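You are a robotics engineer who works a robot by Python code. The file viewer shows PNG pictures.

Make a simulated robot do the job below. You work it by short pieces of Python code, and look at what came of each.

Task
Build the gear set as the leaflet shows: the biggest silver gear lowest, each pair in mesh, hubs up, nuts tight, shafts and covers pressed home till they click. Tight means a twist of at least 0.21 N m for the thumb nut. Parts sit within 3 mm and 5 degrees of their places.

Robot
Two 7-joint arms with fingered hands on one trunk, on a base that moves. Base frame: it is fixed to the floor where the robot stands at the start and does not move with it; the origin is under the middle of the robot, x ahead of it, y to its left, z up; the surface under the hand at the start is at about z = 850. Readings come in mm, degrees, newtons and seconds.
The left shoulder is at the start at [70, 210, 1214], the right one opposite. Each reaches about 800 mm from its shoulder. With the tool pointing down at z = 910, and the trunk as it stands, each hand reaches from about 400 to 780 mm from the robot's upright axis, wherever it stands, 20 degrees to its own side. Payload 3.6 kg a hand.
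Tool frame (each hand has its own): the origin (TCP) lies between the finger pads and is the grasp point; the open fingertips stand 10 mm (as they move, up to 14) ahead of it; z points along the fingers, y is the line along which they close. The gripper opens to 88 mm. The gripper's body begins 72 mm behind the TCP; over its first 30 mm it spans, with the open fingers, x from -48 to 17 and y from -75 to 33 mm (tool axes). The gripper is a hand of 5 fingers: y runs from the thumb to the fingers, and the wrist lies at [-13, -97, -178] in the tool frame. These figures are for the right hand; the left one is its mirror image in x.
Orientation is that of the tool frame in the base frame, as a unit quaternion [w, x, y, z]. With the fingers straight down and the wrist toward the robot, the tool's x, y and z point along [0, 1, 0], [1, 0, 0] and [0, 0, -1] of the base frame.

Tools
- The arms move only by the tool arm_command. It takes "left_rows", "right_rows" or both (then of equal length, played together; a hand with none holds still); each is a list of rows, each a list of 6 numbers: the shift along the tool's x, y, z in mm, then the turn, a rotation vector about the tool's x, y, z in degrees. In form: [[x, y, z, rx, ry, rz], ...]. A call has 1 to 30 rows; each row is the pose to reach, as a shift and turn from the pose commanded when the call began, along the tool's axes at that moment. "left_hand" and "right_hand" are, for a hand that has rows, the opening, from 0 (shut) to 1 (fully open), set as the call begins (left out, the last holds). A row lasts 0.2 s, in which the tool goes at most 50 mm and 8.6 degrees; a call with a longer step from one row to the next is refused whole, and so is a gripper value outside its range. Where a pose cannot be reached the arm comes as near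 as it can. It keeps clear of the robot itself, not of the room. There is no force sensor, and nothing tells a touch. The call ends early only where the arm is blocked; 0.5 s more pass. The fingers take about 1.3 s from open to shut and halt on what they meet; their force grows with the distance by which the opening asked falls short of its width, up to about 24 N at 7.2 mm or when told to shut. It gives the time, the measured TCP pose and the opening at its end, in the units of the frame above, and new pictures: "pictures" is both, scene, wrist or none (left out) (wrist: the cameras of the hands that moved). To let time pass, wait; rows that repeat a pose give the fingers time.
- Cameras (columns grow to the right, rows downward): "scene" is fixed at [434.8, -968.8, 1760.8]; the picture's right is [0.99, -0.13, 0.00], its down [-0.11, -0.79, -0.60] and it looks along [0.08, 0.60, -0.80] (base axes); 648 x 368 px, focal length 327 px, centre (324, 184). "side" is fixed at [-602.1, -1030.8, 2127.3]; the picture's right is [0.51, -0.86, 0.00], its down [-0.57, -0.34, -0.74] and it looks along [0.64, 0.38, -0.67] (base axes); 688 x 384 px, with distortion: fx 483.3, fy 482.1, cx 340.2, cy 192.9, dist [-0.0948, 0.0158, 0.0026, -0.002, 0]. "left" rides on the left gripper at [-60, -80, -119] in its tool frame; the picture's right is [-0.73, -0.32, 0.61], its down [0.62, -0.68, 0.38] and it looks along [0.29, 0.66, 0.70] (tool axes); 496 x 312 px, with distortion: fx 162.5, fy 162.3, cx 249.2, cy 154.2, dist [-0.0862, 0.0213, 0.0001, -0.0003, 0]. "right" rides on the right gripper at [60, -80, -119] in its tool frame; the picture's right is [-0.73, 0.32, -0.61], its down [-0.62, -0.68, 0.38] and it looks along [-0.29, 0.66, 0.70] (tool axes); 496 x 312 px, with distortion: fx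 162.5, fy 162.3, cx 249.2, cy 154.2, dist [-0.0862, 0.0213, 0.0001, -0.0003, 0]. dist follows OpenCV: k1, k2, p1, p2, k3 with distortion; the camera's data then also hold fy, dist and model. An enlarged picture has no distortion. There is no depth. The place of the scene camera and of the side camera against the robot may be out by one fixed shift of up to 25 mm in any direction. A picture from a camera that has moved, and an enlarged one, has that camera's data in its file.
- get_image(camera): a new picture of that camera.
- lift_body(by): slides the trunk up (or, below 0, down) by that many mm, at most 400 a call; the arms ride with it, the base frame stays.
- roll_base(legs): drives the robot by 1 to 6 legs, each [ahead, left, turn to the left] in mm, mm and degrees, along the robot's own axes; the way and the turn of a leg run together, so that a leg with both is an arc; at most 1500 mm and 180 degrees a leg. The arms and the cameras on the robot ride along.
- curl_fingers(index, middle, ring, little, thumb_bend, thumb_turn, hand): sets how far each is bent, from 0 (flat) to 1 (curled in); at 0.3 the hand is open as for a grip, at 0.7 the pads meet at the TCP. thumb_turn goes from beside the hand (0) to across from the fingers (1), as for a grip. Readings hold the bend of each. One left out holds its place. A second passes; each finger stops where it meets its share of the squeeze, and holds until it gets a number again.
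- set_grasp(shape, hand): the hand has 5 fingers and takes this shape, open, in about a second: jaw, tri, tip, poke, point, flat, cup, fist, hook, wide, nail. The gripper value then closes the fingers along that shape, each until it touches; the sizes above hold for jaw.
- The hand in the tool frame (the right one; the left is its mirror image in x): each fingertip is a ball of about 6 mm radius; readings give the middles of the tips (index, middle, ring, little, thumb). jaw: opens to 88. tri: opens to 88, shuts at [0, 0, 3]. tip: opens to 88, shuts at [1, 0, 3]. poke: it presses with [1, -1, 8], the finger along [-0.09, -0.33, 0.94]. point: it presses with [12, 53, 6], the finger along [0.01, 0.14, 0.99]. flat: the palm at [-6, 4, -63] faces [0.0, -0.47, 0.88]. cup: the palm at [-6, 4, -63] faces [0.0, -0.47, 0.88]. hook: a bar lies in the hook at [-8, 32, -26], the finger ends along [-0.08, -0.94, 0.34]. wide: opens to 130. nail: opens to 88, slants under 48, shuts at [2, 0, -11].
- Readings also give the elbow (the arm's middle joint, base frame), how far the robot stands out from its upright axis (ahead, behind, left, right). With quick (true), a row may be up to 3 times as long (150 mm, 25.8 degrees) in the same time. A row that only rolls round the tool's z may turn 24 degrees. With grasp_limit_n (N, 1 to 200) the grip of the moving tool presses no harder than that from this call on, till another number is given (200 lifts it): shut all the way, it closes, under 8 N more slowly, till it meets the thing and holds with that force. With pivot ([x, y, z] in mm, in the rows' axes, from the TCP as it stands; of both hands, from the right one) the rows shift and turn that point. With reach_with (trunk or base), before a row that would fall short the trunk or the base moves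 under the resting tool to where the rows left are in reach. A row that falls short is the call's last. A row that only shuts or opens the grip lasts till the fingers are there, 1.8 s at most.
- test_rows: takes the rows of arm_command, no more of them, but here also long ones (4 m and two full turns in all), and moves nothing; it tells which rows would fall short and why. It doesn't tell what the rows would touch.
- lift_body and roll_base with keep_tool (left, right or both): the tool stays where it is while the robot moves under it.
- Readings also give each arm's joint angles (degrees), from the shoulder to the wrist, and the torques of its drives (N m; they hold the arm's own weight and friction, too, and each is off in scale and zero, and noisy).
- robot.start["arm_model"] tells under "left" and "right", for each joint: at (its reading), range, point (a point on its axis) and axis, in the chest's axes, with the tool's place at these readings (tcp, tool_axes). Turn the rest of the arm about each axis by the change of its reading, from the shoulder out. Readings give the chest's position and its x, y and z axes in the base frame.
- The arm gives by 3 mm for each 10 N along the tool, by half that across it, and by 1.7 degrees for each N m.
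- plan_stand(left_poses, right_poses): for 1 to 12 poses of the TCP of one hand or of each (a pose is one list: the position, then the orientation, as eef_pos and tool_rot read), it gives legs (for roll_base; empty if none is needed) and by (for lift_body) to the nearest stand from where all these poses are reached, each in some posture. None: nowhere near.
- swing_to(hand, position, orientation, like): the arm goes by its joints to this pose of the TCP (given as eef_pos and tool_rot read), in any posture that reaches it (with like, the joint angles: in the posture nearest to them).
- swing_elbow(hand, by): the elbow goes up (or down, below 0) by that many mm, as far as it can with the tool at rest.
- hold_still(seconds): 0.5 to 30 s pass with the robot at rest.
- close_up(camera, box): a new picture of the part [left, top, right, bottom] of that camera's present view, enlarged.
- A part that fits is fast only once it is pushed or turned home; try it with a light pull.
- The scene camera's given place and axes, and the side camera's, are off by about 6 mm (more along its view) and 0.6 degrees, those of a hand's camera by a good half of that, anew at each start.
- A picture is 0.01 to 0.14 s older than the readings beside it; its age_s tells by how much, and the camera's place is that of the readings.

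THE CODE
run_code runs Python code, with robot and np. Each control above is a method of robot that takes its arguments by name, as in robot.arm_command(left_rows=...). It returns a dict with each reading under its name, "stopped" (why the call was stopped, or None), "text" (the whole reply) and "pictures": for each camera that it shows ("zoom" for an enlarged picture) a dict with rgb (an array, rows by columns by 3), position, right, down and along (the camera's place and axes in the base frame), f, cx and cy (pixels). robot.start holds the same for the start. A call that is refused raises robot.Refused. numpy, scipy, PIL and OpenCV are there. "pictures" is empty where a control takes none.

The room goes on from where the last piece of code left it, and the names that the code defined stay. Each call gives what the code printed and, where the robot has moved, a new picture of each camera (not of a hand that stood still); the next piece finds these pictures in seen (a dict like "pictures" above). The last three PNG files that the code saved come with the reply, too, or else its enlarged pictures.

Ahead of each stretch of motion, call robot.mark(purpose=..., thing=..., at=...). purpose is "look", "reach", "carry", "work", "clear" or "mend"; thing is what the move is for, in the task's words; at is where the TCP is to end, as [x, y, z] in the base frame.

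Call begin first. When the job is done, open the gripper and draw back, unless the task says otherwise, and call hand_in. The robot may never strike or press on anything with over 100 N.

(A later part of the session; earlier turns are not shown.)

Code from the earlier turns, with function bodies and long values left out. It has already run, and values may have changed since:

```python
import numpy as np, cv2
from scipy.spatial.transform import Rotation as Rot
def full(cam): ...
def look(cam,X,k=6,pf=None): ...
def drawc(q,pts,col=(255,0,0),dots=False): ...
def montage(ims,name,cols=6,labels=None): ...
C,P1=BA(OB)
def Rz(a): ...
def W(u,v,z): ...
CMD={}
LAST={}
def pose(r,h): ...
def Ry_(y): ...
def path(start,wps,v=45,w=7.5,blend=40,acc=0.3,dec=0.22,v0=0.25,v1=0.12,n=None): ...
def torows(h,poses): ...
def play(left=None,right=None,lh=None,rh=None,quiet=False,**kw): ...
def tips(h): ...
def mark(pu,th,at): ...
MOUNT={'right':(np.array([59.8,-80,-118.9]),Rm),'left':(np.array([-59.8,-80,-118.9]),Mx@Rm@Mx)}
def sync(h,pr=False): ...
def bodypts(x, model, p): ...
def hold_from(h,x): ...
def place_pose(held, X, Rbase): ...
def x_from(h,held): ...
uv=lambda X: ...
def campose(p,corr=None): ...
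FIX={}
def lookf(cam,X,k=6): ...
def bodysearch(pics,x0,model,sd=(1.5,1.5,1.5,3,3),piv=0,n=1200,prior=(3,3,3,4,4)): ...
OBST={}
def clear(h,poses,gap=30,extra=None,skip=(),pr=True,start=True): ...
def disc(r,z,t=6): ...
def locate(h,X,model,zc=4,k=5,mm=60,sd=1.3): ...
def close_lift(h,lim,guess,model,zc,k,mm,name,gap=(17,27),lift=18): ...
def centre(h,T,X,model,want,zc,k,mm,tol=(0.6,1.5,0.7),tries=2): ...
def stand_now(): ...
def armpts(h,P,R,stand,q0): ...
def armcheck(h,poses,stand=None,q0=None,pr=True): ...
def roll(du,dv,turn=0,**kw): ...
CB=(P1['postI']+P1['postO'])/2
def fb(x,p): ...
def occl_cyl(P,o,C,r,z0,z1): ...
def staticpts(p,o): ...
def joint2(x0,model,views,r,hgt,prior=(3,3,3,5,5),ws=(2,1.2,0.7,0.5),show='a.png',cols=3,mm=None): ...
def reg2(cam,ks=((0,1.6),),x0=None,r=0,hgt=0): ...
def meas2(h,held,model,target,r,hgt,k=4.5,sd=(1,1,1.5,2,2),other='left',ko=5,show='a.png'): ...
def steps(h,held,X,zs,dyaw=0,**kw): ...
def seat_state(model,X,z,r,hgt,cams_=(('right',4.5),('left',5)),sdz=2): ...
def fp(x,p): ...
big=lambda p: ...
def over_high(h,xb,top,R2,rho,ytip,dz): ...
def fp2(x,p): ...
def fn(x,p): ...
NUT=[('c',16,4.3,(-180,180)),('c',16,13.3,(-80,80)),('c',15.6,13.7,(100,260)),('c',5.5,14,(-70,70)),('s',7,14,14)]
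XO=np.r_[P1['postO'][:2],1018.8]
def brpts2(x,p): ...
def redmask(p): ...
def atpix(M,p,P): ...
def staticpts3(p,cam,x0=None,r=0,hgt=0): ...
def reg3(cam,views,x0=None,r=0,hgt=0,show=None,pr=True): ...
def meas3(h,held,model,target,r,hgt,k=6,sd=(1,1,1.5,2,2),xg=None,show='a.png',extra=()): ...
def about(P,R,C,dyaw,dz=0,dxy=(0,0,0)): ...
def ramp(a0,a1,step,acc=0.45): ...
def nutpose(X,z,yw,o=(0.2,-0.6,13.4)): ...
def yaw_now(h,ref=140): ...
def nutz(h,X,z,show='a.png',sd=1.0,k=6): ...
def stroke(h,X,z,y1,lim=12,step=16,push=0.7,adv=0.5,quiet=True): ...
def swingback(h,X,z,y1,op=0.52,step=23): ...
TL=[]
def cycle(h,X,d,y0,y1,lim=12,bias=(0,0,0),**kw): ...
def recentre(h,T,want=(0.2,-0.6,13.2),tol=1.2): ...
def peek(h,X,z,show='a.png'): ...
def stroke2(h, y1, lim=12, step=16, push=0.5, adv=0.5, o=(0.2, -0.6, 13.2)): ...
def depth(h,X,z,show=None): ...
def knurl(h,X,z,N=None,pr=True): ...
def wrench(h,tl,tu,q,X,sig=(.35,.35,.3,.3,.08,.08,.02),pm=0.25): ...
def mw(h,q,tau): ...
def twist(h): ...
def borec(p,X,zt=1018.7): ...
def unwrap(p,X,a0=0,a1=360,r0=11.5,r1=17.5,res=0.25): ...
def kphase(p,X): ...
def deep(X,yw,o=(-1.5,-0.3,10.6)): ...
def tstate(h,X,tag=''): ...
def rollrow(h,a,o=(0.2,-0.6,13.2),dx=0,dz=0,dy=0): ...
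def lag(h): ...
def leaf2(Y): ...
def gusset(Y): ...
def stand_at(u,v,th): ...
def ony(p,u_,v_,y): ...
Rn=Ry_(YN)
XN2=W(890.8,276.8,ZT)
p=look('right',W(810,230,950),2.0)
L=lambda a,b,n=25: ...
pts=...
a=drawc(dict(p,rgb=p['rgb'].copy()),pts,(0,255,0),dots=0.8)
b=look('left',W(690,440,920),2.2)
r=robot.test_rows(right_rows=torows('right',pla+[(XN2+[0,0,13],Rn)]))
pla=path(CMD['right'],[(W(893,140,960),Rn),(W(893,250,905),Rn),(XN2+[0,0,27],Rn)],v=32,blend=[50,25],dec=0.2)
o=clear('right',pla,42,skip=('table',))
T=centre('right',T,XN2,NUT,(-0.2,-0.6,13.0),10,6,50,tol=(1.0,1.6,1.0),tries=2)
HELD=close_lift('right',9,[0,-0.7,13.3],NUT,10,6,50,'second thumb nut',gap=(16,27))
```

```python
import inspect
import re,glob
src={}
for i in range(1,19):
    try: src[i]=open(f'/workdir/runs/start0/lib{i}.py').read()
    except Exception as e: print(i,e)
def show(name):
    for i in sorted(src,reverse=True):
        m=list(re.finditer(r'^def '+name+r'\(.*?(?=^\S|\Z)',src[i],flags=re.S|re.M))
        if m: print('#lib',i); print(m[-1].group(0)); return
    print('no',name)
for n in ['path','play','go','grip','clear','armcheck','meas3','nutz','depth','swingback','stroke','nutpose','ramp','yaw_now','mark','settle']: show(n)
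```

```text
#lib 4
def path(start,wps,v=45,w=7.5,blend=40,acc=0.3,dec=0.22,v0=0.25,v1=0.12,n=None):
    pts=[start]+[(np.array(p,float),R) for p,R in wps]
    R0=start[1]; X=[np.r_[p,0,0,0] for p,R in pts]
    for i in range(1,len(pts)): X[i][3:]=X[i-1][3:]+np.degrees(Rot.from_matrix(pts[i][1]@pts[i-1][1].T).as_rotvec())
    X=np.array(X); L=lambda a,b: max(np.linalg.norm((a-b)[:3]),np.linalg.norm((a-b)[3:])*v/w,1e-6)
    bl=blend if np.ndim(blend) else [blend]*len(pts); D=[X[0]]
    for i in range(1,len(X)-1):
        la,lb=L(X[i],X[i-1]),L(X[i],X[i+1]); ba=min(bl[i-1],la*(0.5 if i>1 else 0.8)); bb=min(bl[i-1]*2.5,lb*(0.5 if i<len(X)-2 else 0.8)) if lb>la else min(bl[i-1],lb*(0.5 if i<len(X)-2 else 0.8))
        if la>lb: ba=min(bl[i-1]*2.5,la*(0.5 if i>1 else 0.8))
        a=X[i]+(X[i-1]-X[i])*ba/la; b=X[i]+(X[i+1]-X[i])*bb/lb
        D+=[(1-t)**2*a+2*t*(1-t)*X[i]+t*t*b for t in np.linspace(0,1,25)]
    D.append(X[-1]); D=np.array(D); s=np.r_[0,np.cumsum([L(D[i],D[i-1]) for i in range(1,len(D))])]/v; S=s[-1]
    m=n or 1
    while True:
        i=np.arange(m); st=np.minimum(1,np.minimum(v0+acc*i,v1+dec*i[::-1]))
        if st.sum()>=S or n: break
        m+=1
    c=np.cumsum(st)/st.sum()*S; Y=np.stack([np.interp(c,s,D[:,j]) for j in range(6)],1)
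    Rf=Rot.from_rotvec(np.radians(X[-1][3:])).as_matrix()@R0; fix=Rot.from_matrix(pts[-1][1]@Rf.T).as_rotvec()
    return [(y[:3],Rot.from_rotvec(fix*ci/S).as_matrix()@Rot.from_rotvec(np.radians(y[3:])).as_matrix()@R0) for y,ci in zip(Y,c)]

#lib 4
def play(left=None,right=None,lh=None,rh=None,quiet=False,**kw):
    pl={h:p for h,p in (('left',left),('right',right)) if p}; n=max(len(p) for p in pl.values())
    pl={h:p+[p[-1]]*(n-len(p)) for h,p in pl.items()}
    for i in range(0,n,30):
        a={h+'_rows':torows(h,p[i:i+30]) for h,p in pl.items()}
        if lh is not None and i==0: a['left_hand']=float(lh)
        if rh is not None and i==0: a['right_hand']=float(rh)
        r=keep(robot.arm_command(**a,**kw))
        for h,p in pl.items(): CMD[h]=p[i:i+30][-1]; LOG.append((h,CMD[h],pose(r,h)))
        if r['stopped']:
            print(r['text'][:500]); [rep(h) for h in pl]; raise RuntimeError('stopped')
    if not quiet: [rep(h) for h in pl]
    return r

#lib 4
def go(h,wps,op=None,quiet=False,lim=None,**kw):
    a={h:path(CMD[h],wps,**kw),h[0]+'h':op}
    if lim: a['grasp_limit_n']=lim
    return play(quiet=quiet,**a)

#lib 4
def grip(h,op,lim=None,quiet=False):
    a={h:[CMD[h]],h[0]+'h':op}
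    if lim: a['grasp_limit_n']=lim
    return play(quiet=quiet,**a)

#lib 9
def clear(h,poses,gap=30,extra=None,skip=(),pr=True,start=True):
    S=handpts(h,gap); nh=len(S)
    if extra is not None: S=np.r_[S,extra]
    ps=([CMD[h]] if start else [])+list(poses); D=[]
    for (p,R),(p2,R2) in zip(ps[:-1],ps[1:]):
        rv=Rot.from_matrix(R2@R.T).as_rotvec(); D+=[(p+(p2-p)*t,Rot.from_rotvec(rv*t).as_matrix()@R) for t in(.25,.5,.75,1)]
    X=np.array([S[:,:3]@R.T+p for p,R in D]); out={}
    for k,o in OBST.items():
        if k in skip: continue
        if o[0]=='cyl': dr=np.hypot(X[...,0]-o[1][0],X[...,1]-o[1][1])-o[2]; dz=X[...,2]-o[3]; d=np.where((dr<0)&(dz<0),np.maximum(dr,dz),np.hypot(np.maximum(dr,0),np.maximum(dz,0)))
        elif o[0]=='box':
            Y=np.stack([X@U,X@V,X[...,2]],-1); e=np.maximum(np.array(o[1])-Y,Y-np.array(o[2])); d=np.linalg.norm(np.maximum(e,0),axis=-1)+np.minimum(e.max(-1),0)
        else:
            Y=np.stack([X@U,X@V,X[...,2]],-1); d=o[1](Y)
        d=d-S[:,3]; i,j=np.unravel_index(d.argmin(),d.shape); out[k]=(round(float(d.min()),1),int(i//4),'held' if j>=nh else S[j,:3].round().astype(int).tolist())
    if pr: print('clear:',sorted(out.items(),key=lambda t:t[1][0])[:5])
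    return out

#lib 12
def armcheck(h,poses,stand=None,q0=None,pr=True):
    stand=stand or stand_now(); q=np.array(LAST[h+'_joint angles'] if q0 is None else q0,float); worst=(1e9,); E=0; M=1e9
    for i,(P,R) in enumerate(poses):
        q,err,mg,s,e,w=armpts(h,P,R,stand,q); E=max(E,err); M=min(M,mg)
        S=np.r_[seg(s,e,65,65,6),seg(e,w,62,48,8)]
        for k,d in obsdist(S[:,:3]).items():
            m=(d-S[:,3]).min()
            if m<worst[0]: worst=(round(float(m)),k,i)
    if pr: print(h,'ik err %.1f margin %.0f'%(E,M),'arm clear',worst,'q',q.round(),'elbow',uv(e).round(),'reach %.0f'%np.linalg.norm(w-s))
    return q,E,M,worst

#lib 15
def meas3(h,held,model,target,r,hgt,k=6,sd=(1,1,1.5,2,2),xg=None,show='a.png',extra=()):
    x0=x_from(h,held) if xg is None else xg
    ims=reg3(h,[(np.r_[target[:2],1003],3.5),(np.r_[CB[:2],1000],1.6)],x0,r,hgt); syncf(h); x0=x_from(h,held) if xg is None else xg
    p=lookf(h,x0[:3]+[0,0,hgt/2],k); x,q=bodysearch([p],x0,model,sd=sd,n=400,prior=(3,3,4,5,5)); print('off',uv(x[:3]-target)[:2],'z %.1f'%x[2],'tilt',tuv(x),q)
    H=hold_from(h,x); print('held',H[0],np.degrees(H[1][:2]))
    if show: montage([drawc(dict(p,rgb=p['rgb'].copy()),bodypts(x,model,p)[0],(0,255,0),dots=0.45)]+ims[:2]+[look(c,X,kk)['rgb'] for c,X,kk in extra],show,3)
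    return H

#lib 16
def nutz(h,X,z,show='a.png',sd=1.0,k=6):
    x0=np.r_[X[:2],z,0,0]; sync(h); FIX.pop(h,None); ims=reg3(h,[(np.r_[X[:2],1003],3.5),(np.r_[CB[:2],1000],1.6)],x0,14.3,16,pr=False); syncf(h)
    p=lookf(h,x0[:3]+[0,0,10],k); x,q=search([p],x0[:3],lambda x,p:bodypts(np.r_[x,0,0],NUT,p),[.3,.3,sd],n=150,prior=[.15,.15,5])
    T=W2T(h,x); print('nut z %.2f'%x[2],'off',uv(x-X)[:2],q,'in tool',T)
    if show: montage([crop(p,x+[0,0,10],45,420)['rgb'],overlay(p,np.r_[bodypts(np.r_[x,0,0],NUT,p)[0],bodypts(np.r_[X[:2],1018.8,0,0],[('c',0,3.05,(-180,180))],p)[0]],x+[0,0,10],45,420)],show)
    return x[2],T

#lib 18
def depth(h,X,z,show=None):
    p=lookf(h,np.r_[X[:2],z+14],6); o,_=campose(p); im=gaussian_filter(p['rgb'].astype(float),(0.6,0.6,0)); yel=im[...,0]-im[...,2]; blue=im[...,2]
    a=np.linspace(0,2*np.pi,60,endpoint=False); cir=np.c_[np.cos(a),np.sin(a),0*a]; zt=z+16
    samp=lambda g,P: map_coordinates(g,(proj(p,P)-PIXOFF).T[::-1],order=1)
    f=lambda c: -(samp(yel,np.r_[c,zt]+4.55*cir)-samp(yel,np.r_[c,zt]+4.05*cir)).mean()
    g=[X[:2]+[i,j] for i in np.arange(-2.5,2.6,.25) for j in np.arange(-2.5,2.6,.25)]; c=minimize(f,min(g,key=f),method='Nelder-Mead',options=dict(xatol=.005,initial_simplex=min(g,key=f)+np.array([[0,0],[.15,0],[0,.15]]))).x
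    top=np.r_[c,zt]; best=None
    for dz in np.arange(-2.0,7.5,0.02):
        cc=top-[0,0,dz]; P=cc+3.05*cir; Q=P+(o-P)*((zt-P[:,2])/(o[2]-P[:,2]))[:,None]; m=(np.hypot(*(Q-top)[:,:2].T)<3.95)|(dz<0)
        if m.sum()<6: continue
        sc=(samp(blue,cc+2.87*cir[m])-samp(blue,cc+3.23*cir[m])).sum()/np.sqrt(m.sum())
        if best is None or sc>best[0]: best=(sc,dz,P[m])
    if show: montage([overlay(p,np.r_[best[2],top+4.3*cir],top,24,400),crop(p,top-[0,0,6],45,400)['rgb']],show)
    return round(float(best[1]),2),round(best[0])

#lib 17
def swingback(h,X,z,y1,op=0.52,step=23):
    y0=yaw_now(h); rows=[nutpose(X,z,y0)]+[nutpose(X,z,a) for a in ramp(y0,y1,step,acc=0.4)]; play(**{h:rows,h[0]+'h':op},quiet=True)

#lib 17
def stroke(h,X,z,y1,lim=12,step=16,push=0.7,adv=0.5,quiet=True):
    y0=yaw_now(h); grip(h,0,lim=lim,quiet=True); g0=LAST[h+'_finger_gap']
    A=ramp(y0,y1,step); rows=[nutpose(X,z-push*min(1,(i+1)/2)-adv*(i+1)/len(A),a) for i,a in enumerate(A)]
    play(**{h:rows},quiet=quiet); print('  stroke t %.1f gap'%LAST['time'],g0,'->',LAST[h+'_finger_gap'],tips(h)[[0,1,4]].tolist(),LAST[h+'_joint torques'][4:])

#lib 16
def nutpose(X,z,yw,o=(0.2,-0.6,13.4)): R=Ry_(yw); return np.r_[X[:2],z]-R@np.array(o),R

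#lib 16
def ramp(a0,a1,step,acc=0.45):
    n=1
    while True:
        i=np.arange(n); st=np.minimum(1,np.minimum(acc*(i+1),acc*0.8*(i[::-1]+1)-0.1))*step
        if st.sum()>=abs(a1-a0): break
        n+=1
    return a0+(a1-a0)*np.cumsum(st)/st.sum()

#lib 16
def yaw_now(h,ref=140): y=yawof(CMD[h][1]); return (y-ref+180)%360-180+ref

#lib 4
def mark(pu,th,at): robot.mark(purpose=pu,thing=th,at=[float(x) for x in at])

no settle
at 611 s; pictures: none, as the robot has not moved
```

```python
for n in ['armpts','stand_now','wdist','qtest','to_pick','centre','close_lift','place_pose','hold_from','x_from','reg3','syncf','twist','wrench','kphase']: show(n)
print(stand_now(),LAST['chest position'],LAST['right_joint angles'],LAST['left_joint angles'])
print({k:uv(v).round(1).tolist() for k,v in P1.items()})
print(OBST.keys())
```

```text
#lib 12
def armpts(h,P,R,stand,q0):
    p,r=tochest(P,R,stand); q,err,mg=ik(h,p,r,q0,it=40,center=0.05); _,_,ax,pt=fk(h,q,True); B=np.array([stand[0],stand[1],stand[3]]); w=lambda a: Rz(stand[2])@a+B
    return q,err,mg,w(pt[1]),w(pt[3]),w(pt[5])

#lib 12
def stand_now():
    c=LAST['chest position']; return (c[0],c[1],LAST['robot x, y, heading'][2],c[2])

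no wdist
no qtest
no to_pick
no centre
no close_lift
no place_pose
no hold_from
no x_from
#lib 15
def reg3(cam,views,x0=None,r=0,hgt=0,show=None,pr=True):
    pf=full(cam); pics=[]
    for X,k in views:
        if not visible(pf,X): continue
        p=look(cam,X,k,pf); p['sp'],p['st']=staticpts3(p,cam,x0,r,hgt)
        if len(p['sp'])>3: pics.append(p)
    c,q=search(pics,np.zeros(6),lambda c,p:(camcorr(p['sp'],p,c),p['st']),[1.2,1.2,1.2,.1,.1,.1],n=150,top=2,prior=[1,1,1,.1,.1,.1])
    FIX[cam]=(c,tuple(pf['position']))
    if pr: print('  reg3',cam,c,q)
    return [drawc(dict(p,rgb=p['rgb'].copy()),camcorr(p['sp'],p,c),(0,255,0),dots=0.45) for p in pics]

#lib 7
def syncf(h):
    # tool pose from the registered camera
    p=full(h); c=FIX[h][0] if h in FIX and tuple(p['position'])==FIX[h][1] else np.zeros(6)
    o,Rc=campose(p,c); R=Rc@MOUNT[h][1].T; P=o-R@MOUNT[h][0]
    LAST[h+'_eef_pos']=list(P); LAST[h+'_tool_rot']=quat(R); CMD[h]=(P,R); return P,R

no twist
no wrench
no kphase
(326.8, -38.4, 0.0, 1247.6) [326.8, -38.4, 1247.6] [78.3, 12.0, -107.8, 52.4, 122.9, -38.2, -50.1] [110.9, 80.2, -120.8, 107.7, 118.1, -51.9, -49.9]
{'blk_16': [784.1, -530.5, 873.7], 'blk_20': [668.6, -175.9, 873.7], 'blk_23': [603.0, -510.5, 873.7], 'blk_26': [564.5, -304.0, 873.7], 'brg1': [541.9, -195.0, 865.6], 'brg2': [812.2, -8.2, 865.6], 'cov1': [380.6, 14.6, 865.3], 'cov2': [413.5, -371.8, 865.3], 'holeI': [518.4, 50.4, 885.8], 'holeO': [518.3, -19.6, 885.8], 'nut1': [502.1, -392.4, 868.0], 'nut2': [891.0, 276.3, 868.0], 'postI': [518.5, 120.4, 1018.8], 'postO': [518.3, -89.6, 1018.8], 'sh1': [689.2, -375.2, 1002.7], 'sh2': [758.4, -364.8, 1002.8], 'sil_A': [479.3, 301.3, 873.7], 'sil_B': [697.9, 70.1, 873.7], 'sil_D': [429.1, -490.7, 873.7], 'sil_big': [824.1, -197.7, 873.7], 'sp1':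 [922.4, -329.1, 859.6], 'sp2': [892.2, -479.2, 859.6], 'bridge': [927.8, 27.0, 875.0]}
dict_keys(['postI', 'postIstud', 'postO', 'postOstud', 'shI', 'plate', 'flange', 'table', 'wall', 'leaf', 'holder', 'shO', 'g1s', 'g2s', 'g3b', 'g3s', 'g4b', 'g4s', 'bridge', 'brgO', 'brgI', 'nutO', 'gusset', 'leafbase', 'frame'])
at 611 s; pictures: none, as the robot has not moved
```

```python
def reachrange(h,X,stand,yaws,q0,o=(0.2,-0.6,13.4)):
    out=[]
    for y in yaws:
        P,R=nutpose(X,X[2],y,o); best=None
        for q in q0:
            qq,err,mg,s,e,w=armpts(h,P,R,stand,np.array(q,float))
            if best is None or (err<1,mg)>(best[0]<1,best[1]): best=(err,mg,np.linalg.norm(w-s))
        out.append((y,round(best[1]) if best[0]<1 else None,round(best[2])))
    return out
print(TL[-1])
Q0=[TL[-1][2],LAST['right_joint angles'],[40,30,-70,100,90,-30,-20]]
for su,sv in((159,-160),(159,-60),(159,50),(110,20)):
    B=W(su,sv,0); st=(B[0]+2.3,B[1]+0.9,0.0,1247.6); print('stand',su,sv)
    print(' postI',reachrange('right',np.r_[P1['postI'][:2],1005],st,range(0,200,20),Q0))
    print(' holeI',reachrange('right',np.r_[P1['holeI'][:2],1005],st,range(0,200,20),Q0))
    print(' holeO',reachrange('right',np.r_[P1['holeO'][:2],1005],st,range(0,200,20),Q0))
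    print(' cov1',reachrange('right',np.r_[P1['cov1'][:2],852],st,range(0,200,20),Q0))
    print(' cov2',reachrange('right',np.r_[P1['cov2'][:2],852],st,range(0,200,20),Q0))
```

```text
(540.6, 200, [119.7, 40.9, -134.8, 133.3, 75.7, -20.9, 20.7], [7.45, -4.16, 4.35, 9.97, 1.45, 1.23, 0.37])
stand 159 -160
 postI [(0, 4, 461), (20, 12, 433), (40, 17, 416), (60, 26, 411), (80, 31, 421), (100, 32, 443), (120, 31, 473), (140, 21, 507), (160, 9, 539), (180, None, 567)]
 holeI [(0, 10, 394), (20, 13, 368), (40, 22, 353), (60, 24, 351), (80, 27, 364), (100, 33, 388), (120, 38, 420), (140, 26, 453), (160, 13, 485), (180, 4, 511)]
 holeO [(0, 11, 330), (20, 12, 305), (40, 11, 293), (60, 12, 295), (80, 15, 312), (100, 22, 339), (120, 29, 372), (140, 27, 405), (160, 15, 435), (180, 7, 459)]
 cov1 [(0, 0, 392), (20, 6, 365), (40, 9, 343), (60, 8, 332), (80, 18, 333), (100, 23, 346), (120, 28, 369), (140, 35, 396), (160, 33, 425), (180, 21, 452)]
 cov2 [(0, None, 241), (20, None, 241), (40, None, 241), (60, 3, 256), (80, 7, 272), (100, 10, 286), (120, 12, 296), (140, 13, 302), (160, 13, 302), (180, 11, 299)]
stand 159 -60
 postI [(0, 11, 367), (20, 13, 341), (40, 19, 327), (60, 19, 327), (80, 22, 341), (100, 28, 367), (120, 36, 398), (140, 27, 432), (160, 14, 463), (180, 6, 488)]
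 holeI [(0, 10, 303), (20, 8, 279), (40, 6, 269), (60, 7, 273), (80, 11, 292), (100, 17, 321), (120, 25, 354), (140, 27, 386), (160, 15, 416), (180, 8, 439)]
 holeO [(0, 0, 243), (20, None, 241), (40, None, 241), (60, None, 241), (80, 3, 254), (100, 9, 285), (120, 17, 318), (140, 24, 349), (160, 15, 375), (180, 9, 395)]
 cov1 [(0, 9, 311), (20, 10, 287), (40, 6, 270), (60, 4, 263), (80, 5, 267), (100, 9, 281), (120, 13, 303), (140, 19, 329), (160, 25, 355), (180, 25, 378)]
 cov2 [(0, 3, 257), (20, 8, 278), (40, 13, 299), (60, 17, 319), (80, 20, 334), (100, 23, 344), (120, 24, 348), (140, 23, 345), (160, 21, 337), (180, 13, 323)]
stand 159 50
 postI [(0, 6, 268), (20, 1, 246), (40, None, 241), (60, 1, 247), (80, 6, 269), (100, 12, 299), (120, 20, 332), (140, 26, 364), (160, 15, 392), (180, 9, 413)]
 holeI [(0, None, 241), (20, None, 241), (40, None, 241), (60, None, 241), (80, None, 241), (100, 6, 271), (120, 13, 303), (140, 20, 333), (160, 14, 357), (180, 8, 374)]
 holeO [(0, None, 241), (20, None, 241), (40, None, 241), (60, None, 241), (80, None, 241), (100, 4, 259), (120, 10, 289), (140, 16, 314), (160, 9, 333), (180, 5, 344)]
 cov1 [(0, None, 241), (20, None, 241), (40, None, 241), (60, None, 241), (80, None, 241), (100, None, 241), (120, 4, 258), (140, 8, 278), (160, 12, 297), (180, 15, 312)]
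 cov2 [(0, 5, 334), (20, 13, 361), (40, 33, 385), (60, 11, 405), (80, 17, 419), (100, 22, 426), (120, 23, 425), (140, 18, 417), (160, 13, 401), (180, 11, 380)]
stand 110 20
 postI [(0, 10, 318), (20, 11, 299), (40, 11, 293), (60, 13, 303), (80, 18, 325), (100, 25, 356), (120, 34, 389), (140, 20, 421), (160, 11, 449), (180, 4, 469)]
 holeI [(0, 5, 264), (20, 2, 250), (40, 2, 251), (60, 5, 267), (80, 11, 293), (100, 18, 326), (120, 26, 359), (140, 19, 389), (160, 10, 413), (180, 5, 430)]
 holeO [(0, None, 241), (20, None, 241), (40, None, 241), (60, 1, 245), (80, 8, 276), (100, 15, 309), (120, 22, 341), (140, 15, 368), (160, 8, 388), (180, 4, 400)]
 cov1 [(0, 4, 259), (20, 1, 243), (40, None, 241), (60, None, 241), (80, 3, 253), (100, 7, 273), (120, 12, 296), (140, 17, 320), (160, 22, 341), (180, 20, 357)]
 cov2 [(0, 16, 318), (20, 14, 345), (40, 23, 371), (60, 16, 394), (80, 21, 411), (100, 23, 423), (120, 25, 426), (140, 20, 422), (160, 15, 411), (180, 10, 393)]
at 611 s; pictures: none, as the robot has not moved
```

```python
B=W(159,-110,0); st=(B[0]+2.3,B[1]+0.9,0.0,1247.6)
for k,z in(('postI',1005),('holeI',1005),('holeO',1005),('cov1',852),('cov2',852)): print(k,reachrange('right',np.r_[P1[k][:2],z],st,range(0,200,20),Q0))
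h='right'
pl=path(CMD[h],[(W(893,250,905),Rn),(W(893,140,960),Rn),(W(868,70,1040),Rn)],v=35,blend=[15,40],acc=0.22,v0=0.15)
o=clear(h,pl,25,extra=disc(15,14),skip=('table',)); armcheck(h,pl); print(len(pl))
```

```text
postI [(0, 9, 413), (20, 13, 387), (40, 21, 370), (60, 25, 368), (80, 31, 380), (100, 36, 404), (120, 40, 435), (140, 25, 468), (160, 12, 500), (180, 2, 527)]
holeI [(0, 11, 348), (20, 12, 323), (40, 15, 309), (60, 15, 311), (80, 19, 326), (100, 25, 353), (120, 32, 385), (140, 27, 418), (160, 14, 449), (180, 6, 474)]
holeO [(0, 9, 285), (20, 5, 263), (40, 3, 253), (60, 4, 260), (80, 8, 280), (100, 15, 309), (120, 22, 342), (140, 27, 375), (160, 15, 403), (180, 8, 425)]
cov1 [(0, 5, 350), (20, 10, 324), (40, 11, 305), (60, 3, 295), (80, 12, 298), (100, 15, 311), (120, 20, 334), (140, 27, 361), (160, 33, 388), (180, 24, 414)]
cov2 [(0, None, 241), (20, 1, 247), (40, 5, 266), (60, 9, 285), (80, 13, 300), (100, 15, 312), (120, 17, 319), (140, 17, 320), (160, 16, 316), (180, 9, 307)]
clear: [('leafbase', (26.7, 0, 'held')), ('gusset', (34.4, 0, 'held')), ('leaf', (44.8, 3, [63, -86, -126])), ('wall', (56.0, 3, [-13, -97, -178])), ('frame', (72.7, 5, 'held'))]
right ik err 0.0 margin 22 arm clear (30, 'leaf', 0) q [ 81.  57. -83.  98. 107. -59. -38.] elbow [ 714. -265. 1221.] reach 437
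12
at 611 s; pictures: none, as the robot has not moved
```

```python
XI2=np.r_[P1['postI'][:2],1018.8]
mark('carry','second thumb nut to the input post',XI2+[0,0,19])
play(right=pl); print(tips('right')[[0,1,4]].tolist(),LAST['right_finger_gap'])
r=roll(-160,-181); print(LAST['right_joint angles'],LAST['right_finger_gap'],LAST['chest position'])
```

```text
right t 614.0 uvz [ 868.82   67.01 1040.5 ] yaw 92.35 tilt [-0.07  0.34] | meas-cmd [ 0.82 -2.99  0.5 ] [0.34 0.06 0.35] gap 22.6 q [ 102   55 -112   98  121  -48  -44] 
[[7.1, 16.6, 2.8], [-7.7, 17.7, 2.9], [-1.1, -18.1, 1.6]] 22.6
None [104.6, -156.6, -0.3] [ 150.85 -112.73    0.  ] [106.4, -158.1, 1245.9]
left [ 472.8   332.94 1029.17] -45.01750896001144
right [ 703.63 -115.1  1041.  ] 92.21733919206963
[102.3, 54.7, -112.0, 97.3, 121.7, -47.8, -44.9] 22.6 [106.4, -158.1, 1245.9]
at 616 s; pictures: scene, right, left, side
```

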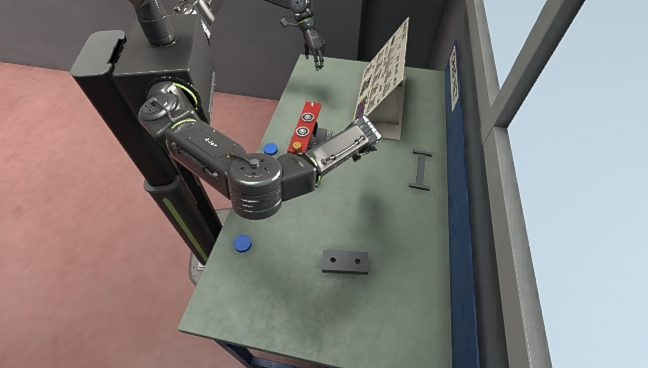

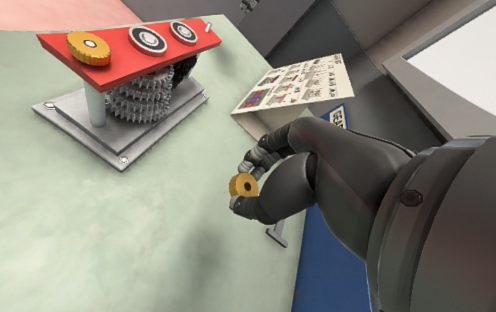

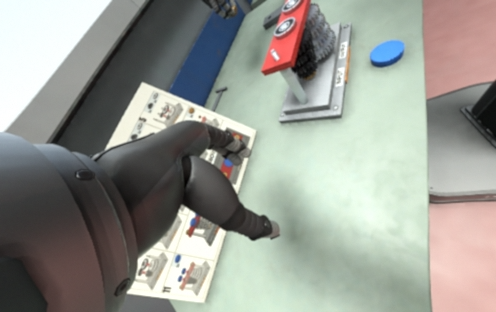

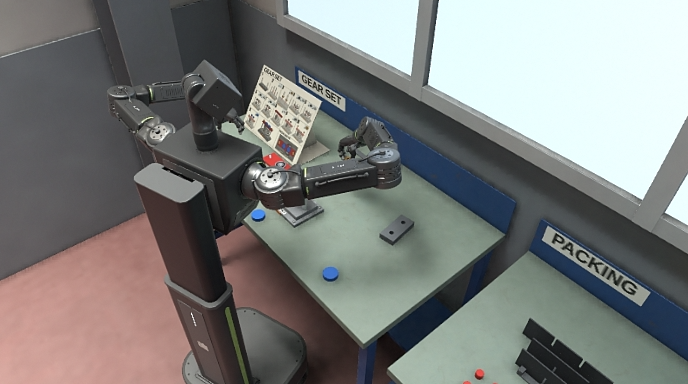

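```python
h='right'; FIX.pop(h,None); sync(h,1)
x0=x_from(h,HELD); print(uv(x0[:3]),x0[3:])
p=lookf(h,x0[:3]+[0,0,8],6); x,q=bodysearch([p],x0,NUT,sd=(1,1,1.5,2,2),n=400,prior=(3,3,4,5,5)); H=hold_from(h,x); print(q,H[0],np.degrees(H[1][:2]))
im1=drawc(dict(p,rgb=p['rgb'].copy()),bodypts(x,NUT,p)[0],(0,255,0),dots=0.45)
c0=CMD[h]
ims=reg3(h,[(np.r_[XO[:2],1003],4),(np.r_[CB[:2],1000],2.2),(np.r_[XI2[:2],1003],5)],x0,14,16)
P,R=pose(LAST,h); pf=full(h); o,Rc=campose(pf,FIX[h][0]); R2=Rc@MOUNT[h][1].T; P2=o-R2@MOUNT[h][0]; print('reg-read',uv(P2-P),np.degrees(Rot.from_matrix(R2@R.T).as_rotvec()))
montage([im1]+ims,'a.png',2)
```

```text
read-cam [0. 0. 0.] [ 0. -0.  0.]
[ 704.96 -114.6  1027.22] [ 1.2  -0.29]
(107, 146) [-1.53 -0.36 13.1 ] [-1.68  1.19]
  reg3 right [ 0.37 -0.79 -0.02 -0.14 -0.06 -0.26] (1018, 1446)
reg-read [-0.04  0.32  0.43] [-0.26 -0.11  0.12]
at 616 s; pictures: a.png
```

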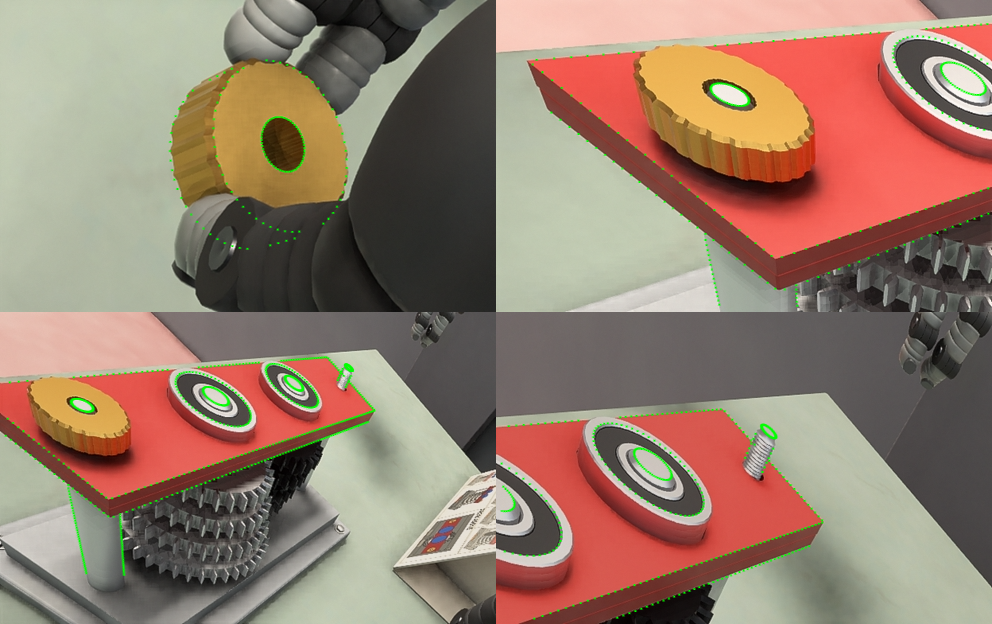

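```python
h='right'; sync(h); HELD=(np.array([-1.45,0.0,13.45]),HELD[1]); print(np.degrees(HELD[1][:2]))
c=place_pose(HELD,np.r_[XI2[:2],1024.0],Ry_(155))
mid=Rot.from_matrix([CMD[h][1],c[1]]).mean().as_matrix()
pl=path(CMD[h],[((CMD[h][0]+c[0])/2+W(10,10,22),mid),(c[0]+[0,0,13],c[1]),c],v=40,blend=[60,8],acc=0.22,v0=0.15,dec=0.2,v1=0.08)
o=clear(h,pl,23,extra=disc(15,14),skip=('table',)); armcheck(h,pl); print(len(pl))
assert min(v[0] for v in o.values())>2
mark('carry','second thumb nut onto the input stud',c[0]); play(right=pl); sync(h,1)
HELD=meas3(h,HELD,NUT,XI2,14.3,16)
```

```text
[-1.02  0.52]
clear: [('postIstud', (-0.2, 13, 'held')), ('bridge', (14.4, 13, 'held')), ('postI', (26.3, 13, 'held')), ('brgI', (27.5, 9, 'held')), ('shI', (33.1, 9, 'held'))]
right ik err 0.0 margin 12 arm clear (168, 'gusset', 13) q [ 91.   9. -97.  80. 128. -69. -74.] elbow [ 582. -204. 1248.] reach 496
14
Traceback (most recent call last):
  File "code241", line 6, in <module>
    assert min(v[0] for v in o.values())>2
           ^^^^^^^^^^^^^^^^^^^^^^^^^^^^^^^
AssertionError
at 616 s; pictures: none, as the robot has not moved
```

```python
print(disc(15,14)[:3],OBST['postIstud'])
o=clear(h,pl[:-3],23,extra=disc(15,14),skip=('table',))
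assert min(v[0] for v in o.values())>1
mark('carry','second thumb nut onto the input stud',c[0]); play(right=pl); sync(h,1)
HELD=meas3(h,HELD,NUT,XI2,14.3,16)
```

```text
[[ 9.    0.   14.    6.  ]
 [ 8.46  3.08 14.    6.  ]
 [ 6.89  5.79 14.    6.  ]] ('cyl', array([ 528.91,  -59.49, 1018.76]), 4, 1019)
clear: [('postIstud', (14.6, 10, 'held')), ('brgI', (27.5, 9, 'held')), ('bridge', (28.9, 10, 'held')), ('shI', (33.1, 9, 'held')), ('postI', (41.1, 10, 'held'))]
right t 618.8 uvz [ 518.99  123.32 1034.6 ] yaw 154.93 tilt [0.06 1.13] | meas-cmd [ 1.14  4.53 -2.82] [-0.01 -0.1  -0.08] gap 21.1 q [  93    9 -100   82  130  -66  -74] 
  read-cam [ 1.18  0.01 -0.02] [ 0.1   0.08 -0.02]
  reg3 right [ 0.23  0.41 -0.86 -0.17  0.12 -0.01] (316, 393)
off [1.75 4.79] z 1021.9 tilt [ 0.61 -0.25] (106, 146)
held [-1.75 -0.4  13.42] [-1.22 -0.41]
at 619 s; pictures: scene, right, left, side, a.png
```

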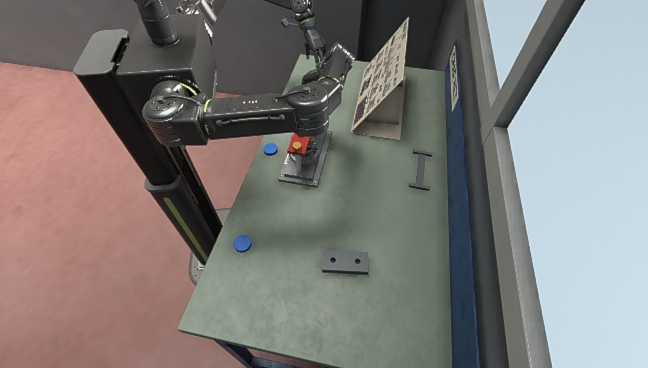

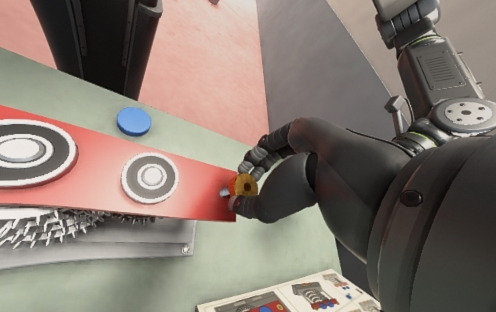

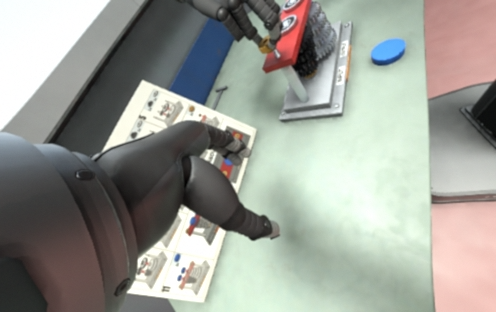

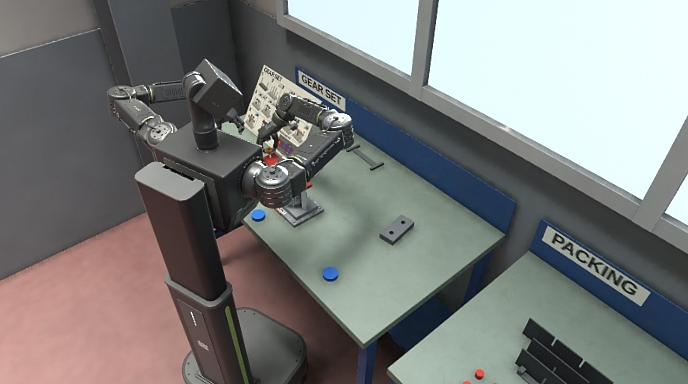

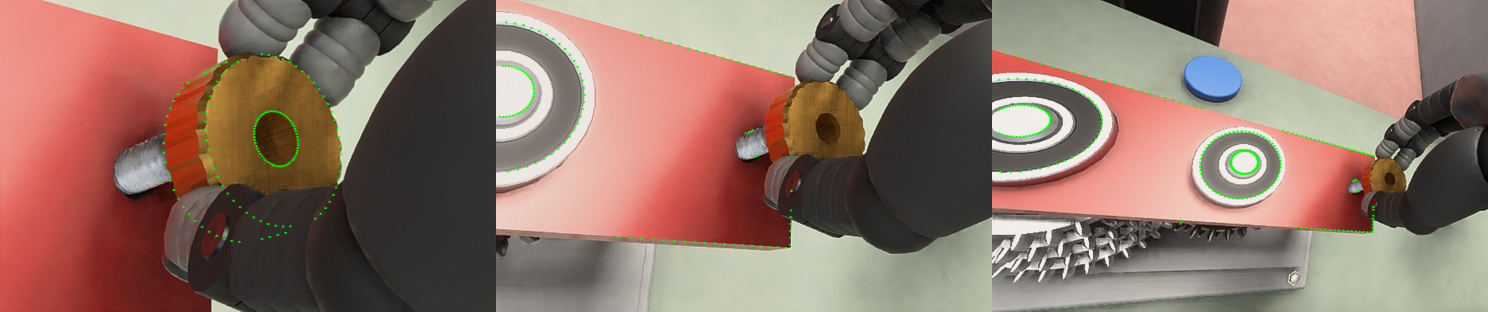

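```python
print(tips(h)[[0,1,4]].tolist())
HELD=(HELD[0],HELD[1]); c=place_pose(HELD,np.r_[XI2[:2],1021.2],CMD[h][1]); P,R=CMD[h]
play(right=[(P+(c[0]-P)*0.6,c[1]),c]); 
HELD=meas3(h,HELD,NUT,XI2,14.3,16,extra=[('left',XI2,6)]); print(tips(h)[[0,1,4]].tolist())
```

```text
[[6.3, 14.7, 3.5], [-7.7, 17.4, 3.3], [-0.5, -17.4, 2.4]]
right t 619.6 uvz [ 516.61  117.17 1034.1 ] yaw 154.77 tilt [0.69 0.78] | meas-cmd [-0.53 -1.58 -0.48] [-0.15  0.2  -0.03] gap 21.1 q [  93   10 -100   83  129  -66  -73] 
  reg3 right [-0.08 -0.43  0.1  -0.06  0.01 -0.15] (324, 405)
off [-0.15  0.1 ] z 1021.3 tilt [-0.01  0.19] (110, 146)
held [-1.85 -0.3  13.58] [-1.2  -0.36]
[[6.3, 14.7, 3.5], [-7.7, 17.4, 3.3], [-0.5, -17.4, 2.4]]
at 620 s; pictures: scene, right, side, a.png
```

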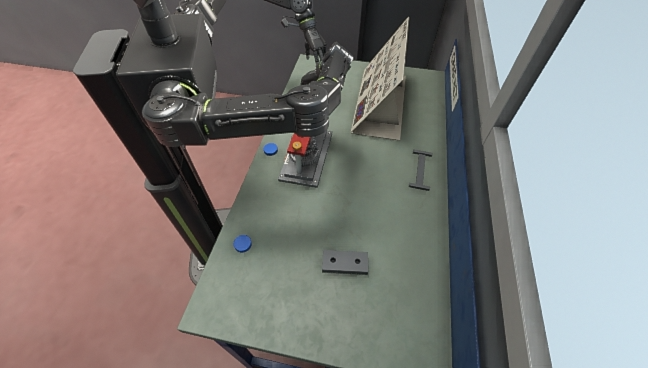

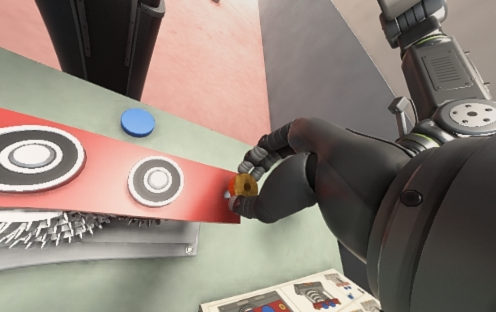

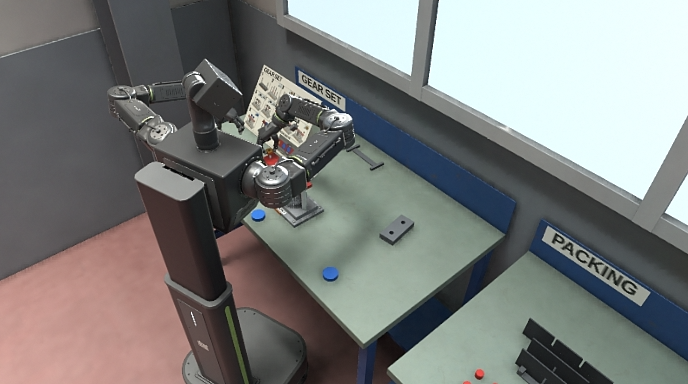

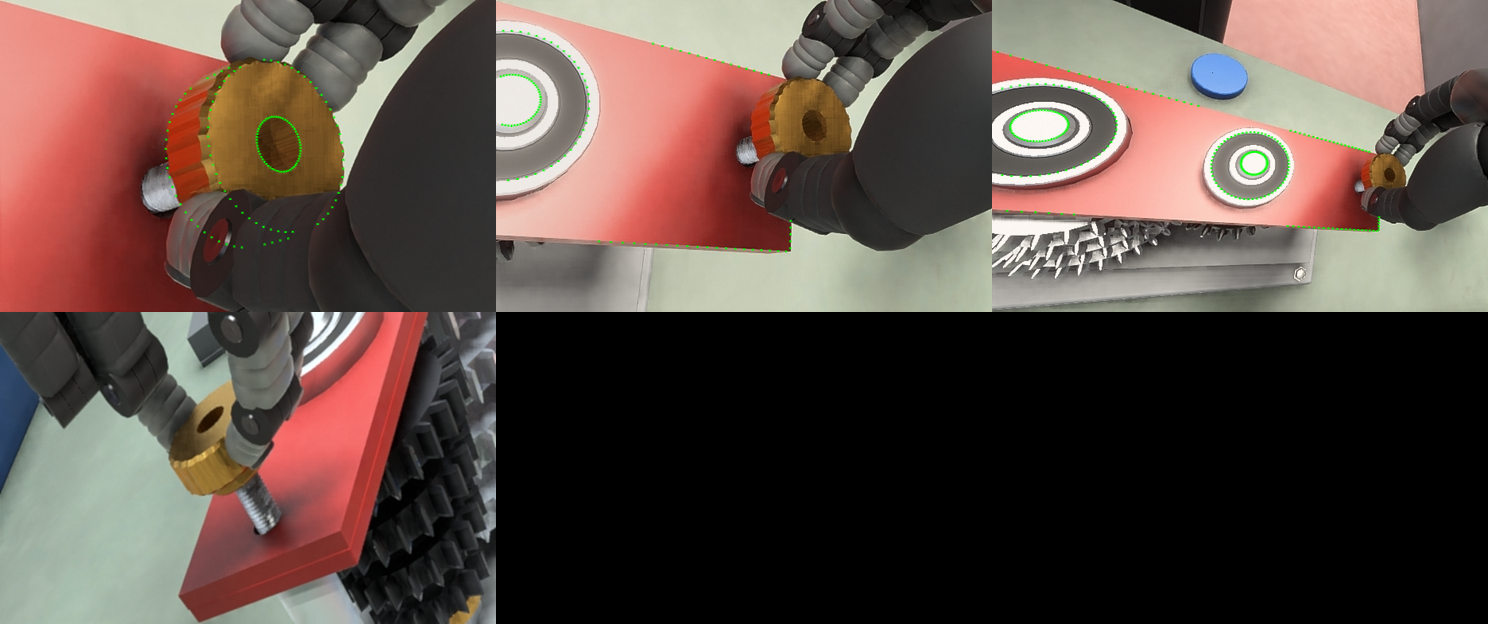

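```python
steps(h,HELD,XI2,[1020,1018,1015.5,1013,1010.8,1009.2,1008.4])
H2=meas3(h,HELD,NUT,XI2,14.3,16,extra=[('left',XI2,6)]); print(tips(h)[[0,1,4]].tolist())
```

```text
right t 621.2 uvz [ 517.58  117.73 1021.2 ] yaw 154.77 tilt [0.6 0.7] | meas-cmd [ 0.39 -0.89 -0.74] [-0.23  0.24 -0.01] gap 21.1 q [  92    9 -101   83  129  -65  -74] 
  read-cam [ 1.16 -0.98 -0.52] [ 0.1   0.01 -0.04]
[[6.3, 14.7, 3.5], [-7.7, 17.4, 3.3], [-0.5, -17.4, 2.4]] [14.51, 0.14, 6.4, -0.79, 0.29, 0.47, 0.03]
  reg3 right [-0.54  0.25 -1.04 -0.19  0.14 -0.18] (311, 387)
off [-0.08 -0.19] z 1008.1 tilt [0.29 0.26] (102, 146)
held [-1.81  0.26 14.09] [-1.45 -0.58]
[[6.3, 14.7, 3.5], [-7.7, 17.4, 3.3], [-0.5, -17.4, 2.4]]
at 621 s; pictures: scene, right, side, a.png
```

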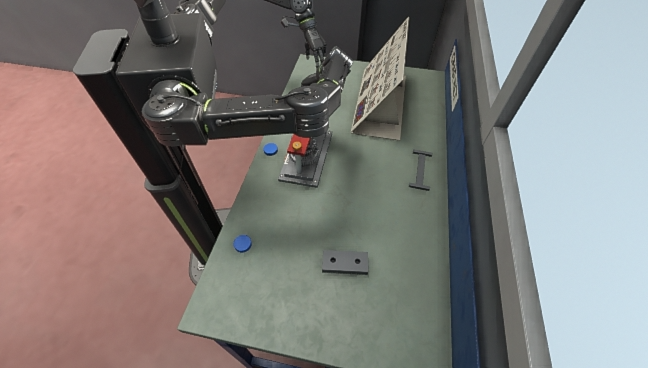

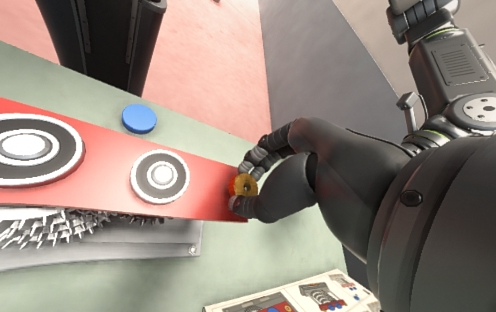

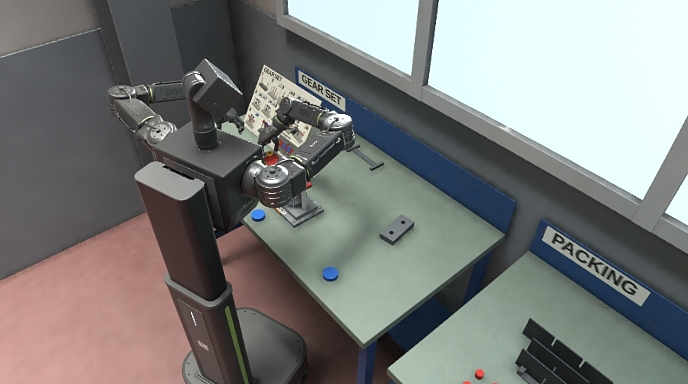

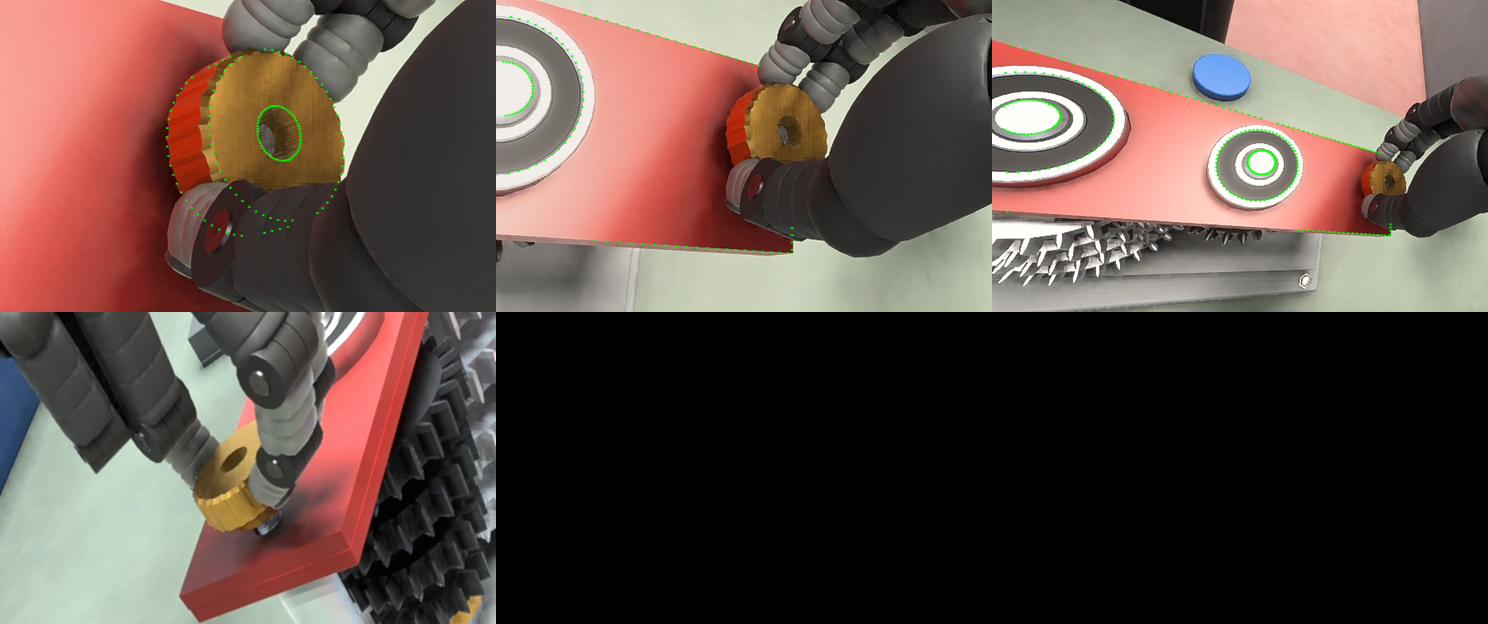

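```python
HELD=((HELD[0]+H2[0])/2,HELD[1])
y0=yaw_now(h); A=ramp(y0,8,16); n=len(A); R0=CMD[h][1]; z0=1008.1
rows=[]
for i,a in enumerate(A):
    R=Rz(a-y0)@R0; rows.append((np.r_[XI2[:2],z0-0.8*min(1,(i+1)/2)-0.5*(i+1)/n]-R@HELD[0],R))
armcheck(h,rows); t=robot.test_rows(right_rows=torows(h,rows)); print(t['text'][:400])
```

```text
right ik err 0.0 margin 11 arm clear (139, 'shI', 4) q [ 119.  -11. -121.  106.   79.  -70.  129.] elbow [ 513. -114. 1378.] reach 408
every row is in reach
right fingertips at the last pose, as now bent (base frame): [[545.0, -54.0, 1016.0], [544.0, -70.0, 1016.0], [522.0, -77.0, 1075.0], [520.0, -87.0, 1079.0], [511.0, -55.0, 1016.0]]
at 621 s; pictures: scene, side
```

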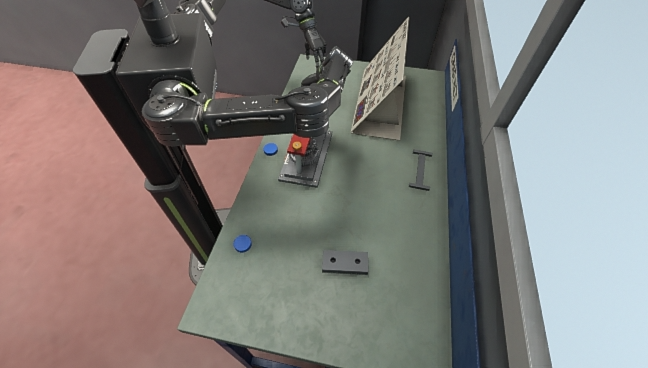

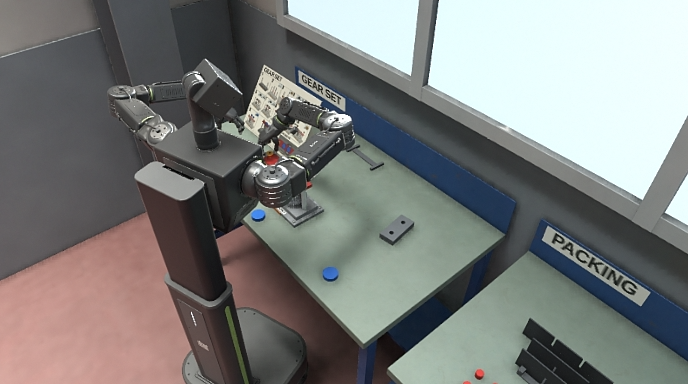

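```python
mark('work','screw the second thumb nut down',rows[-1][0])
play(right=rows); print(tips(h)[[0,1,4]].tolist(),LAST['right_joint torques']); lag(h)
peek(h,XI2,1007.7)
```

```text
right t 624.1 uvz [ 517.51  121.52 1020.3 ] yaw 8.29 tilt [-0.55 -1.14] | meas-cmd [-0.78 -0.95 -0.3 ] [0.01 0.29 0.29] gap 22.0 q [ 109   -6 -114  106   71  -81  126] 
[[7.6, 15.8, 2.5], [-7.6, 17.7, 3.0], [0.2, -17.7, 2.0]] [11.94, 2.93, 4.19, -1.16, 0.25, -0.95, -0.02]
    meas-cmd [-0.8 -0.9  0.3] [ 0.28  0.04 -0.29]
nut z 1008.23 off [-0.37  0.27] (106, 146) in tool [-1.59  0.65 12.82]
depth (6.88, 55)
at 624 s; pictures: scene, right, side, a.png
```

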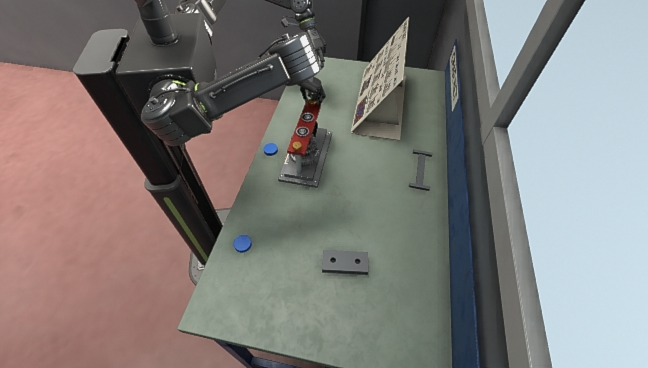

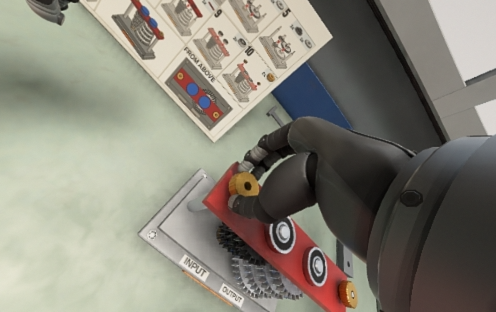

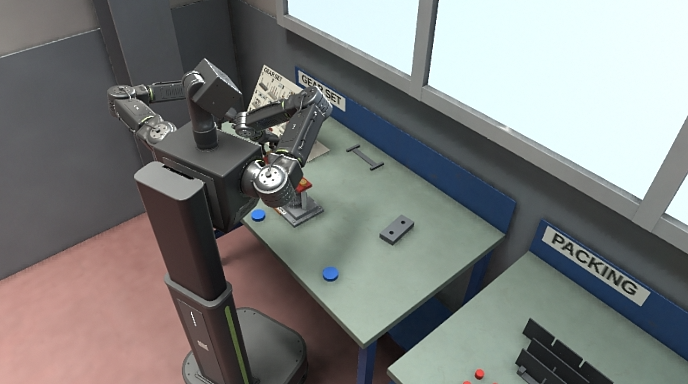

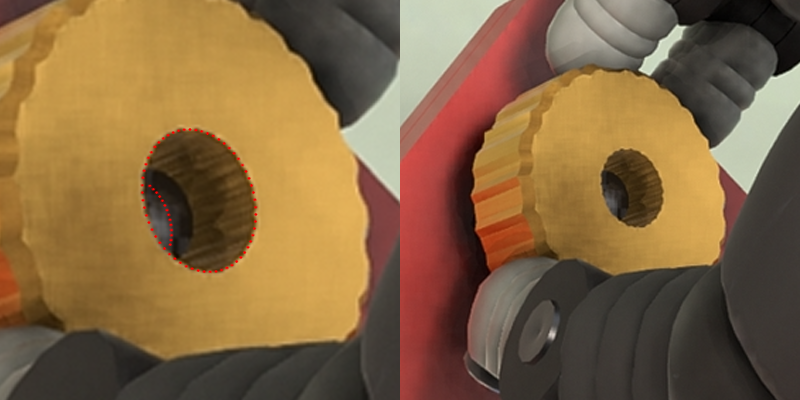

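```python
X=XI2; zN=1008.0
swingback(h,X,zN,158); print(tips(h)[[0,1,4]].tolist(),LAST['right_joint angles']); lag(h)
zz,T=nutz(h,X,zN,show=None); print(depth(h,X,zz,'a.png'))
```

```text
[[7.7, 29.0, 3.1], [-7.9, 29.2, 3.3], [-0.2, -29.0, 2.9]] [88.9, 7.8, -96.9, 79.1, 126.8, -70.9, -76.3]
    meas-cmd [2.8 1.  0.1] [-0.5   0.28 -0.26]
nut z 1007.84 off [ 0.2  -0.18] (117, 146) in tool [-0.1  -1.65 12.87]
(4.46, 202)
at 627 s; pictures: scene, right, side, a.png
```

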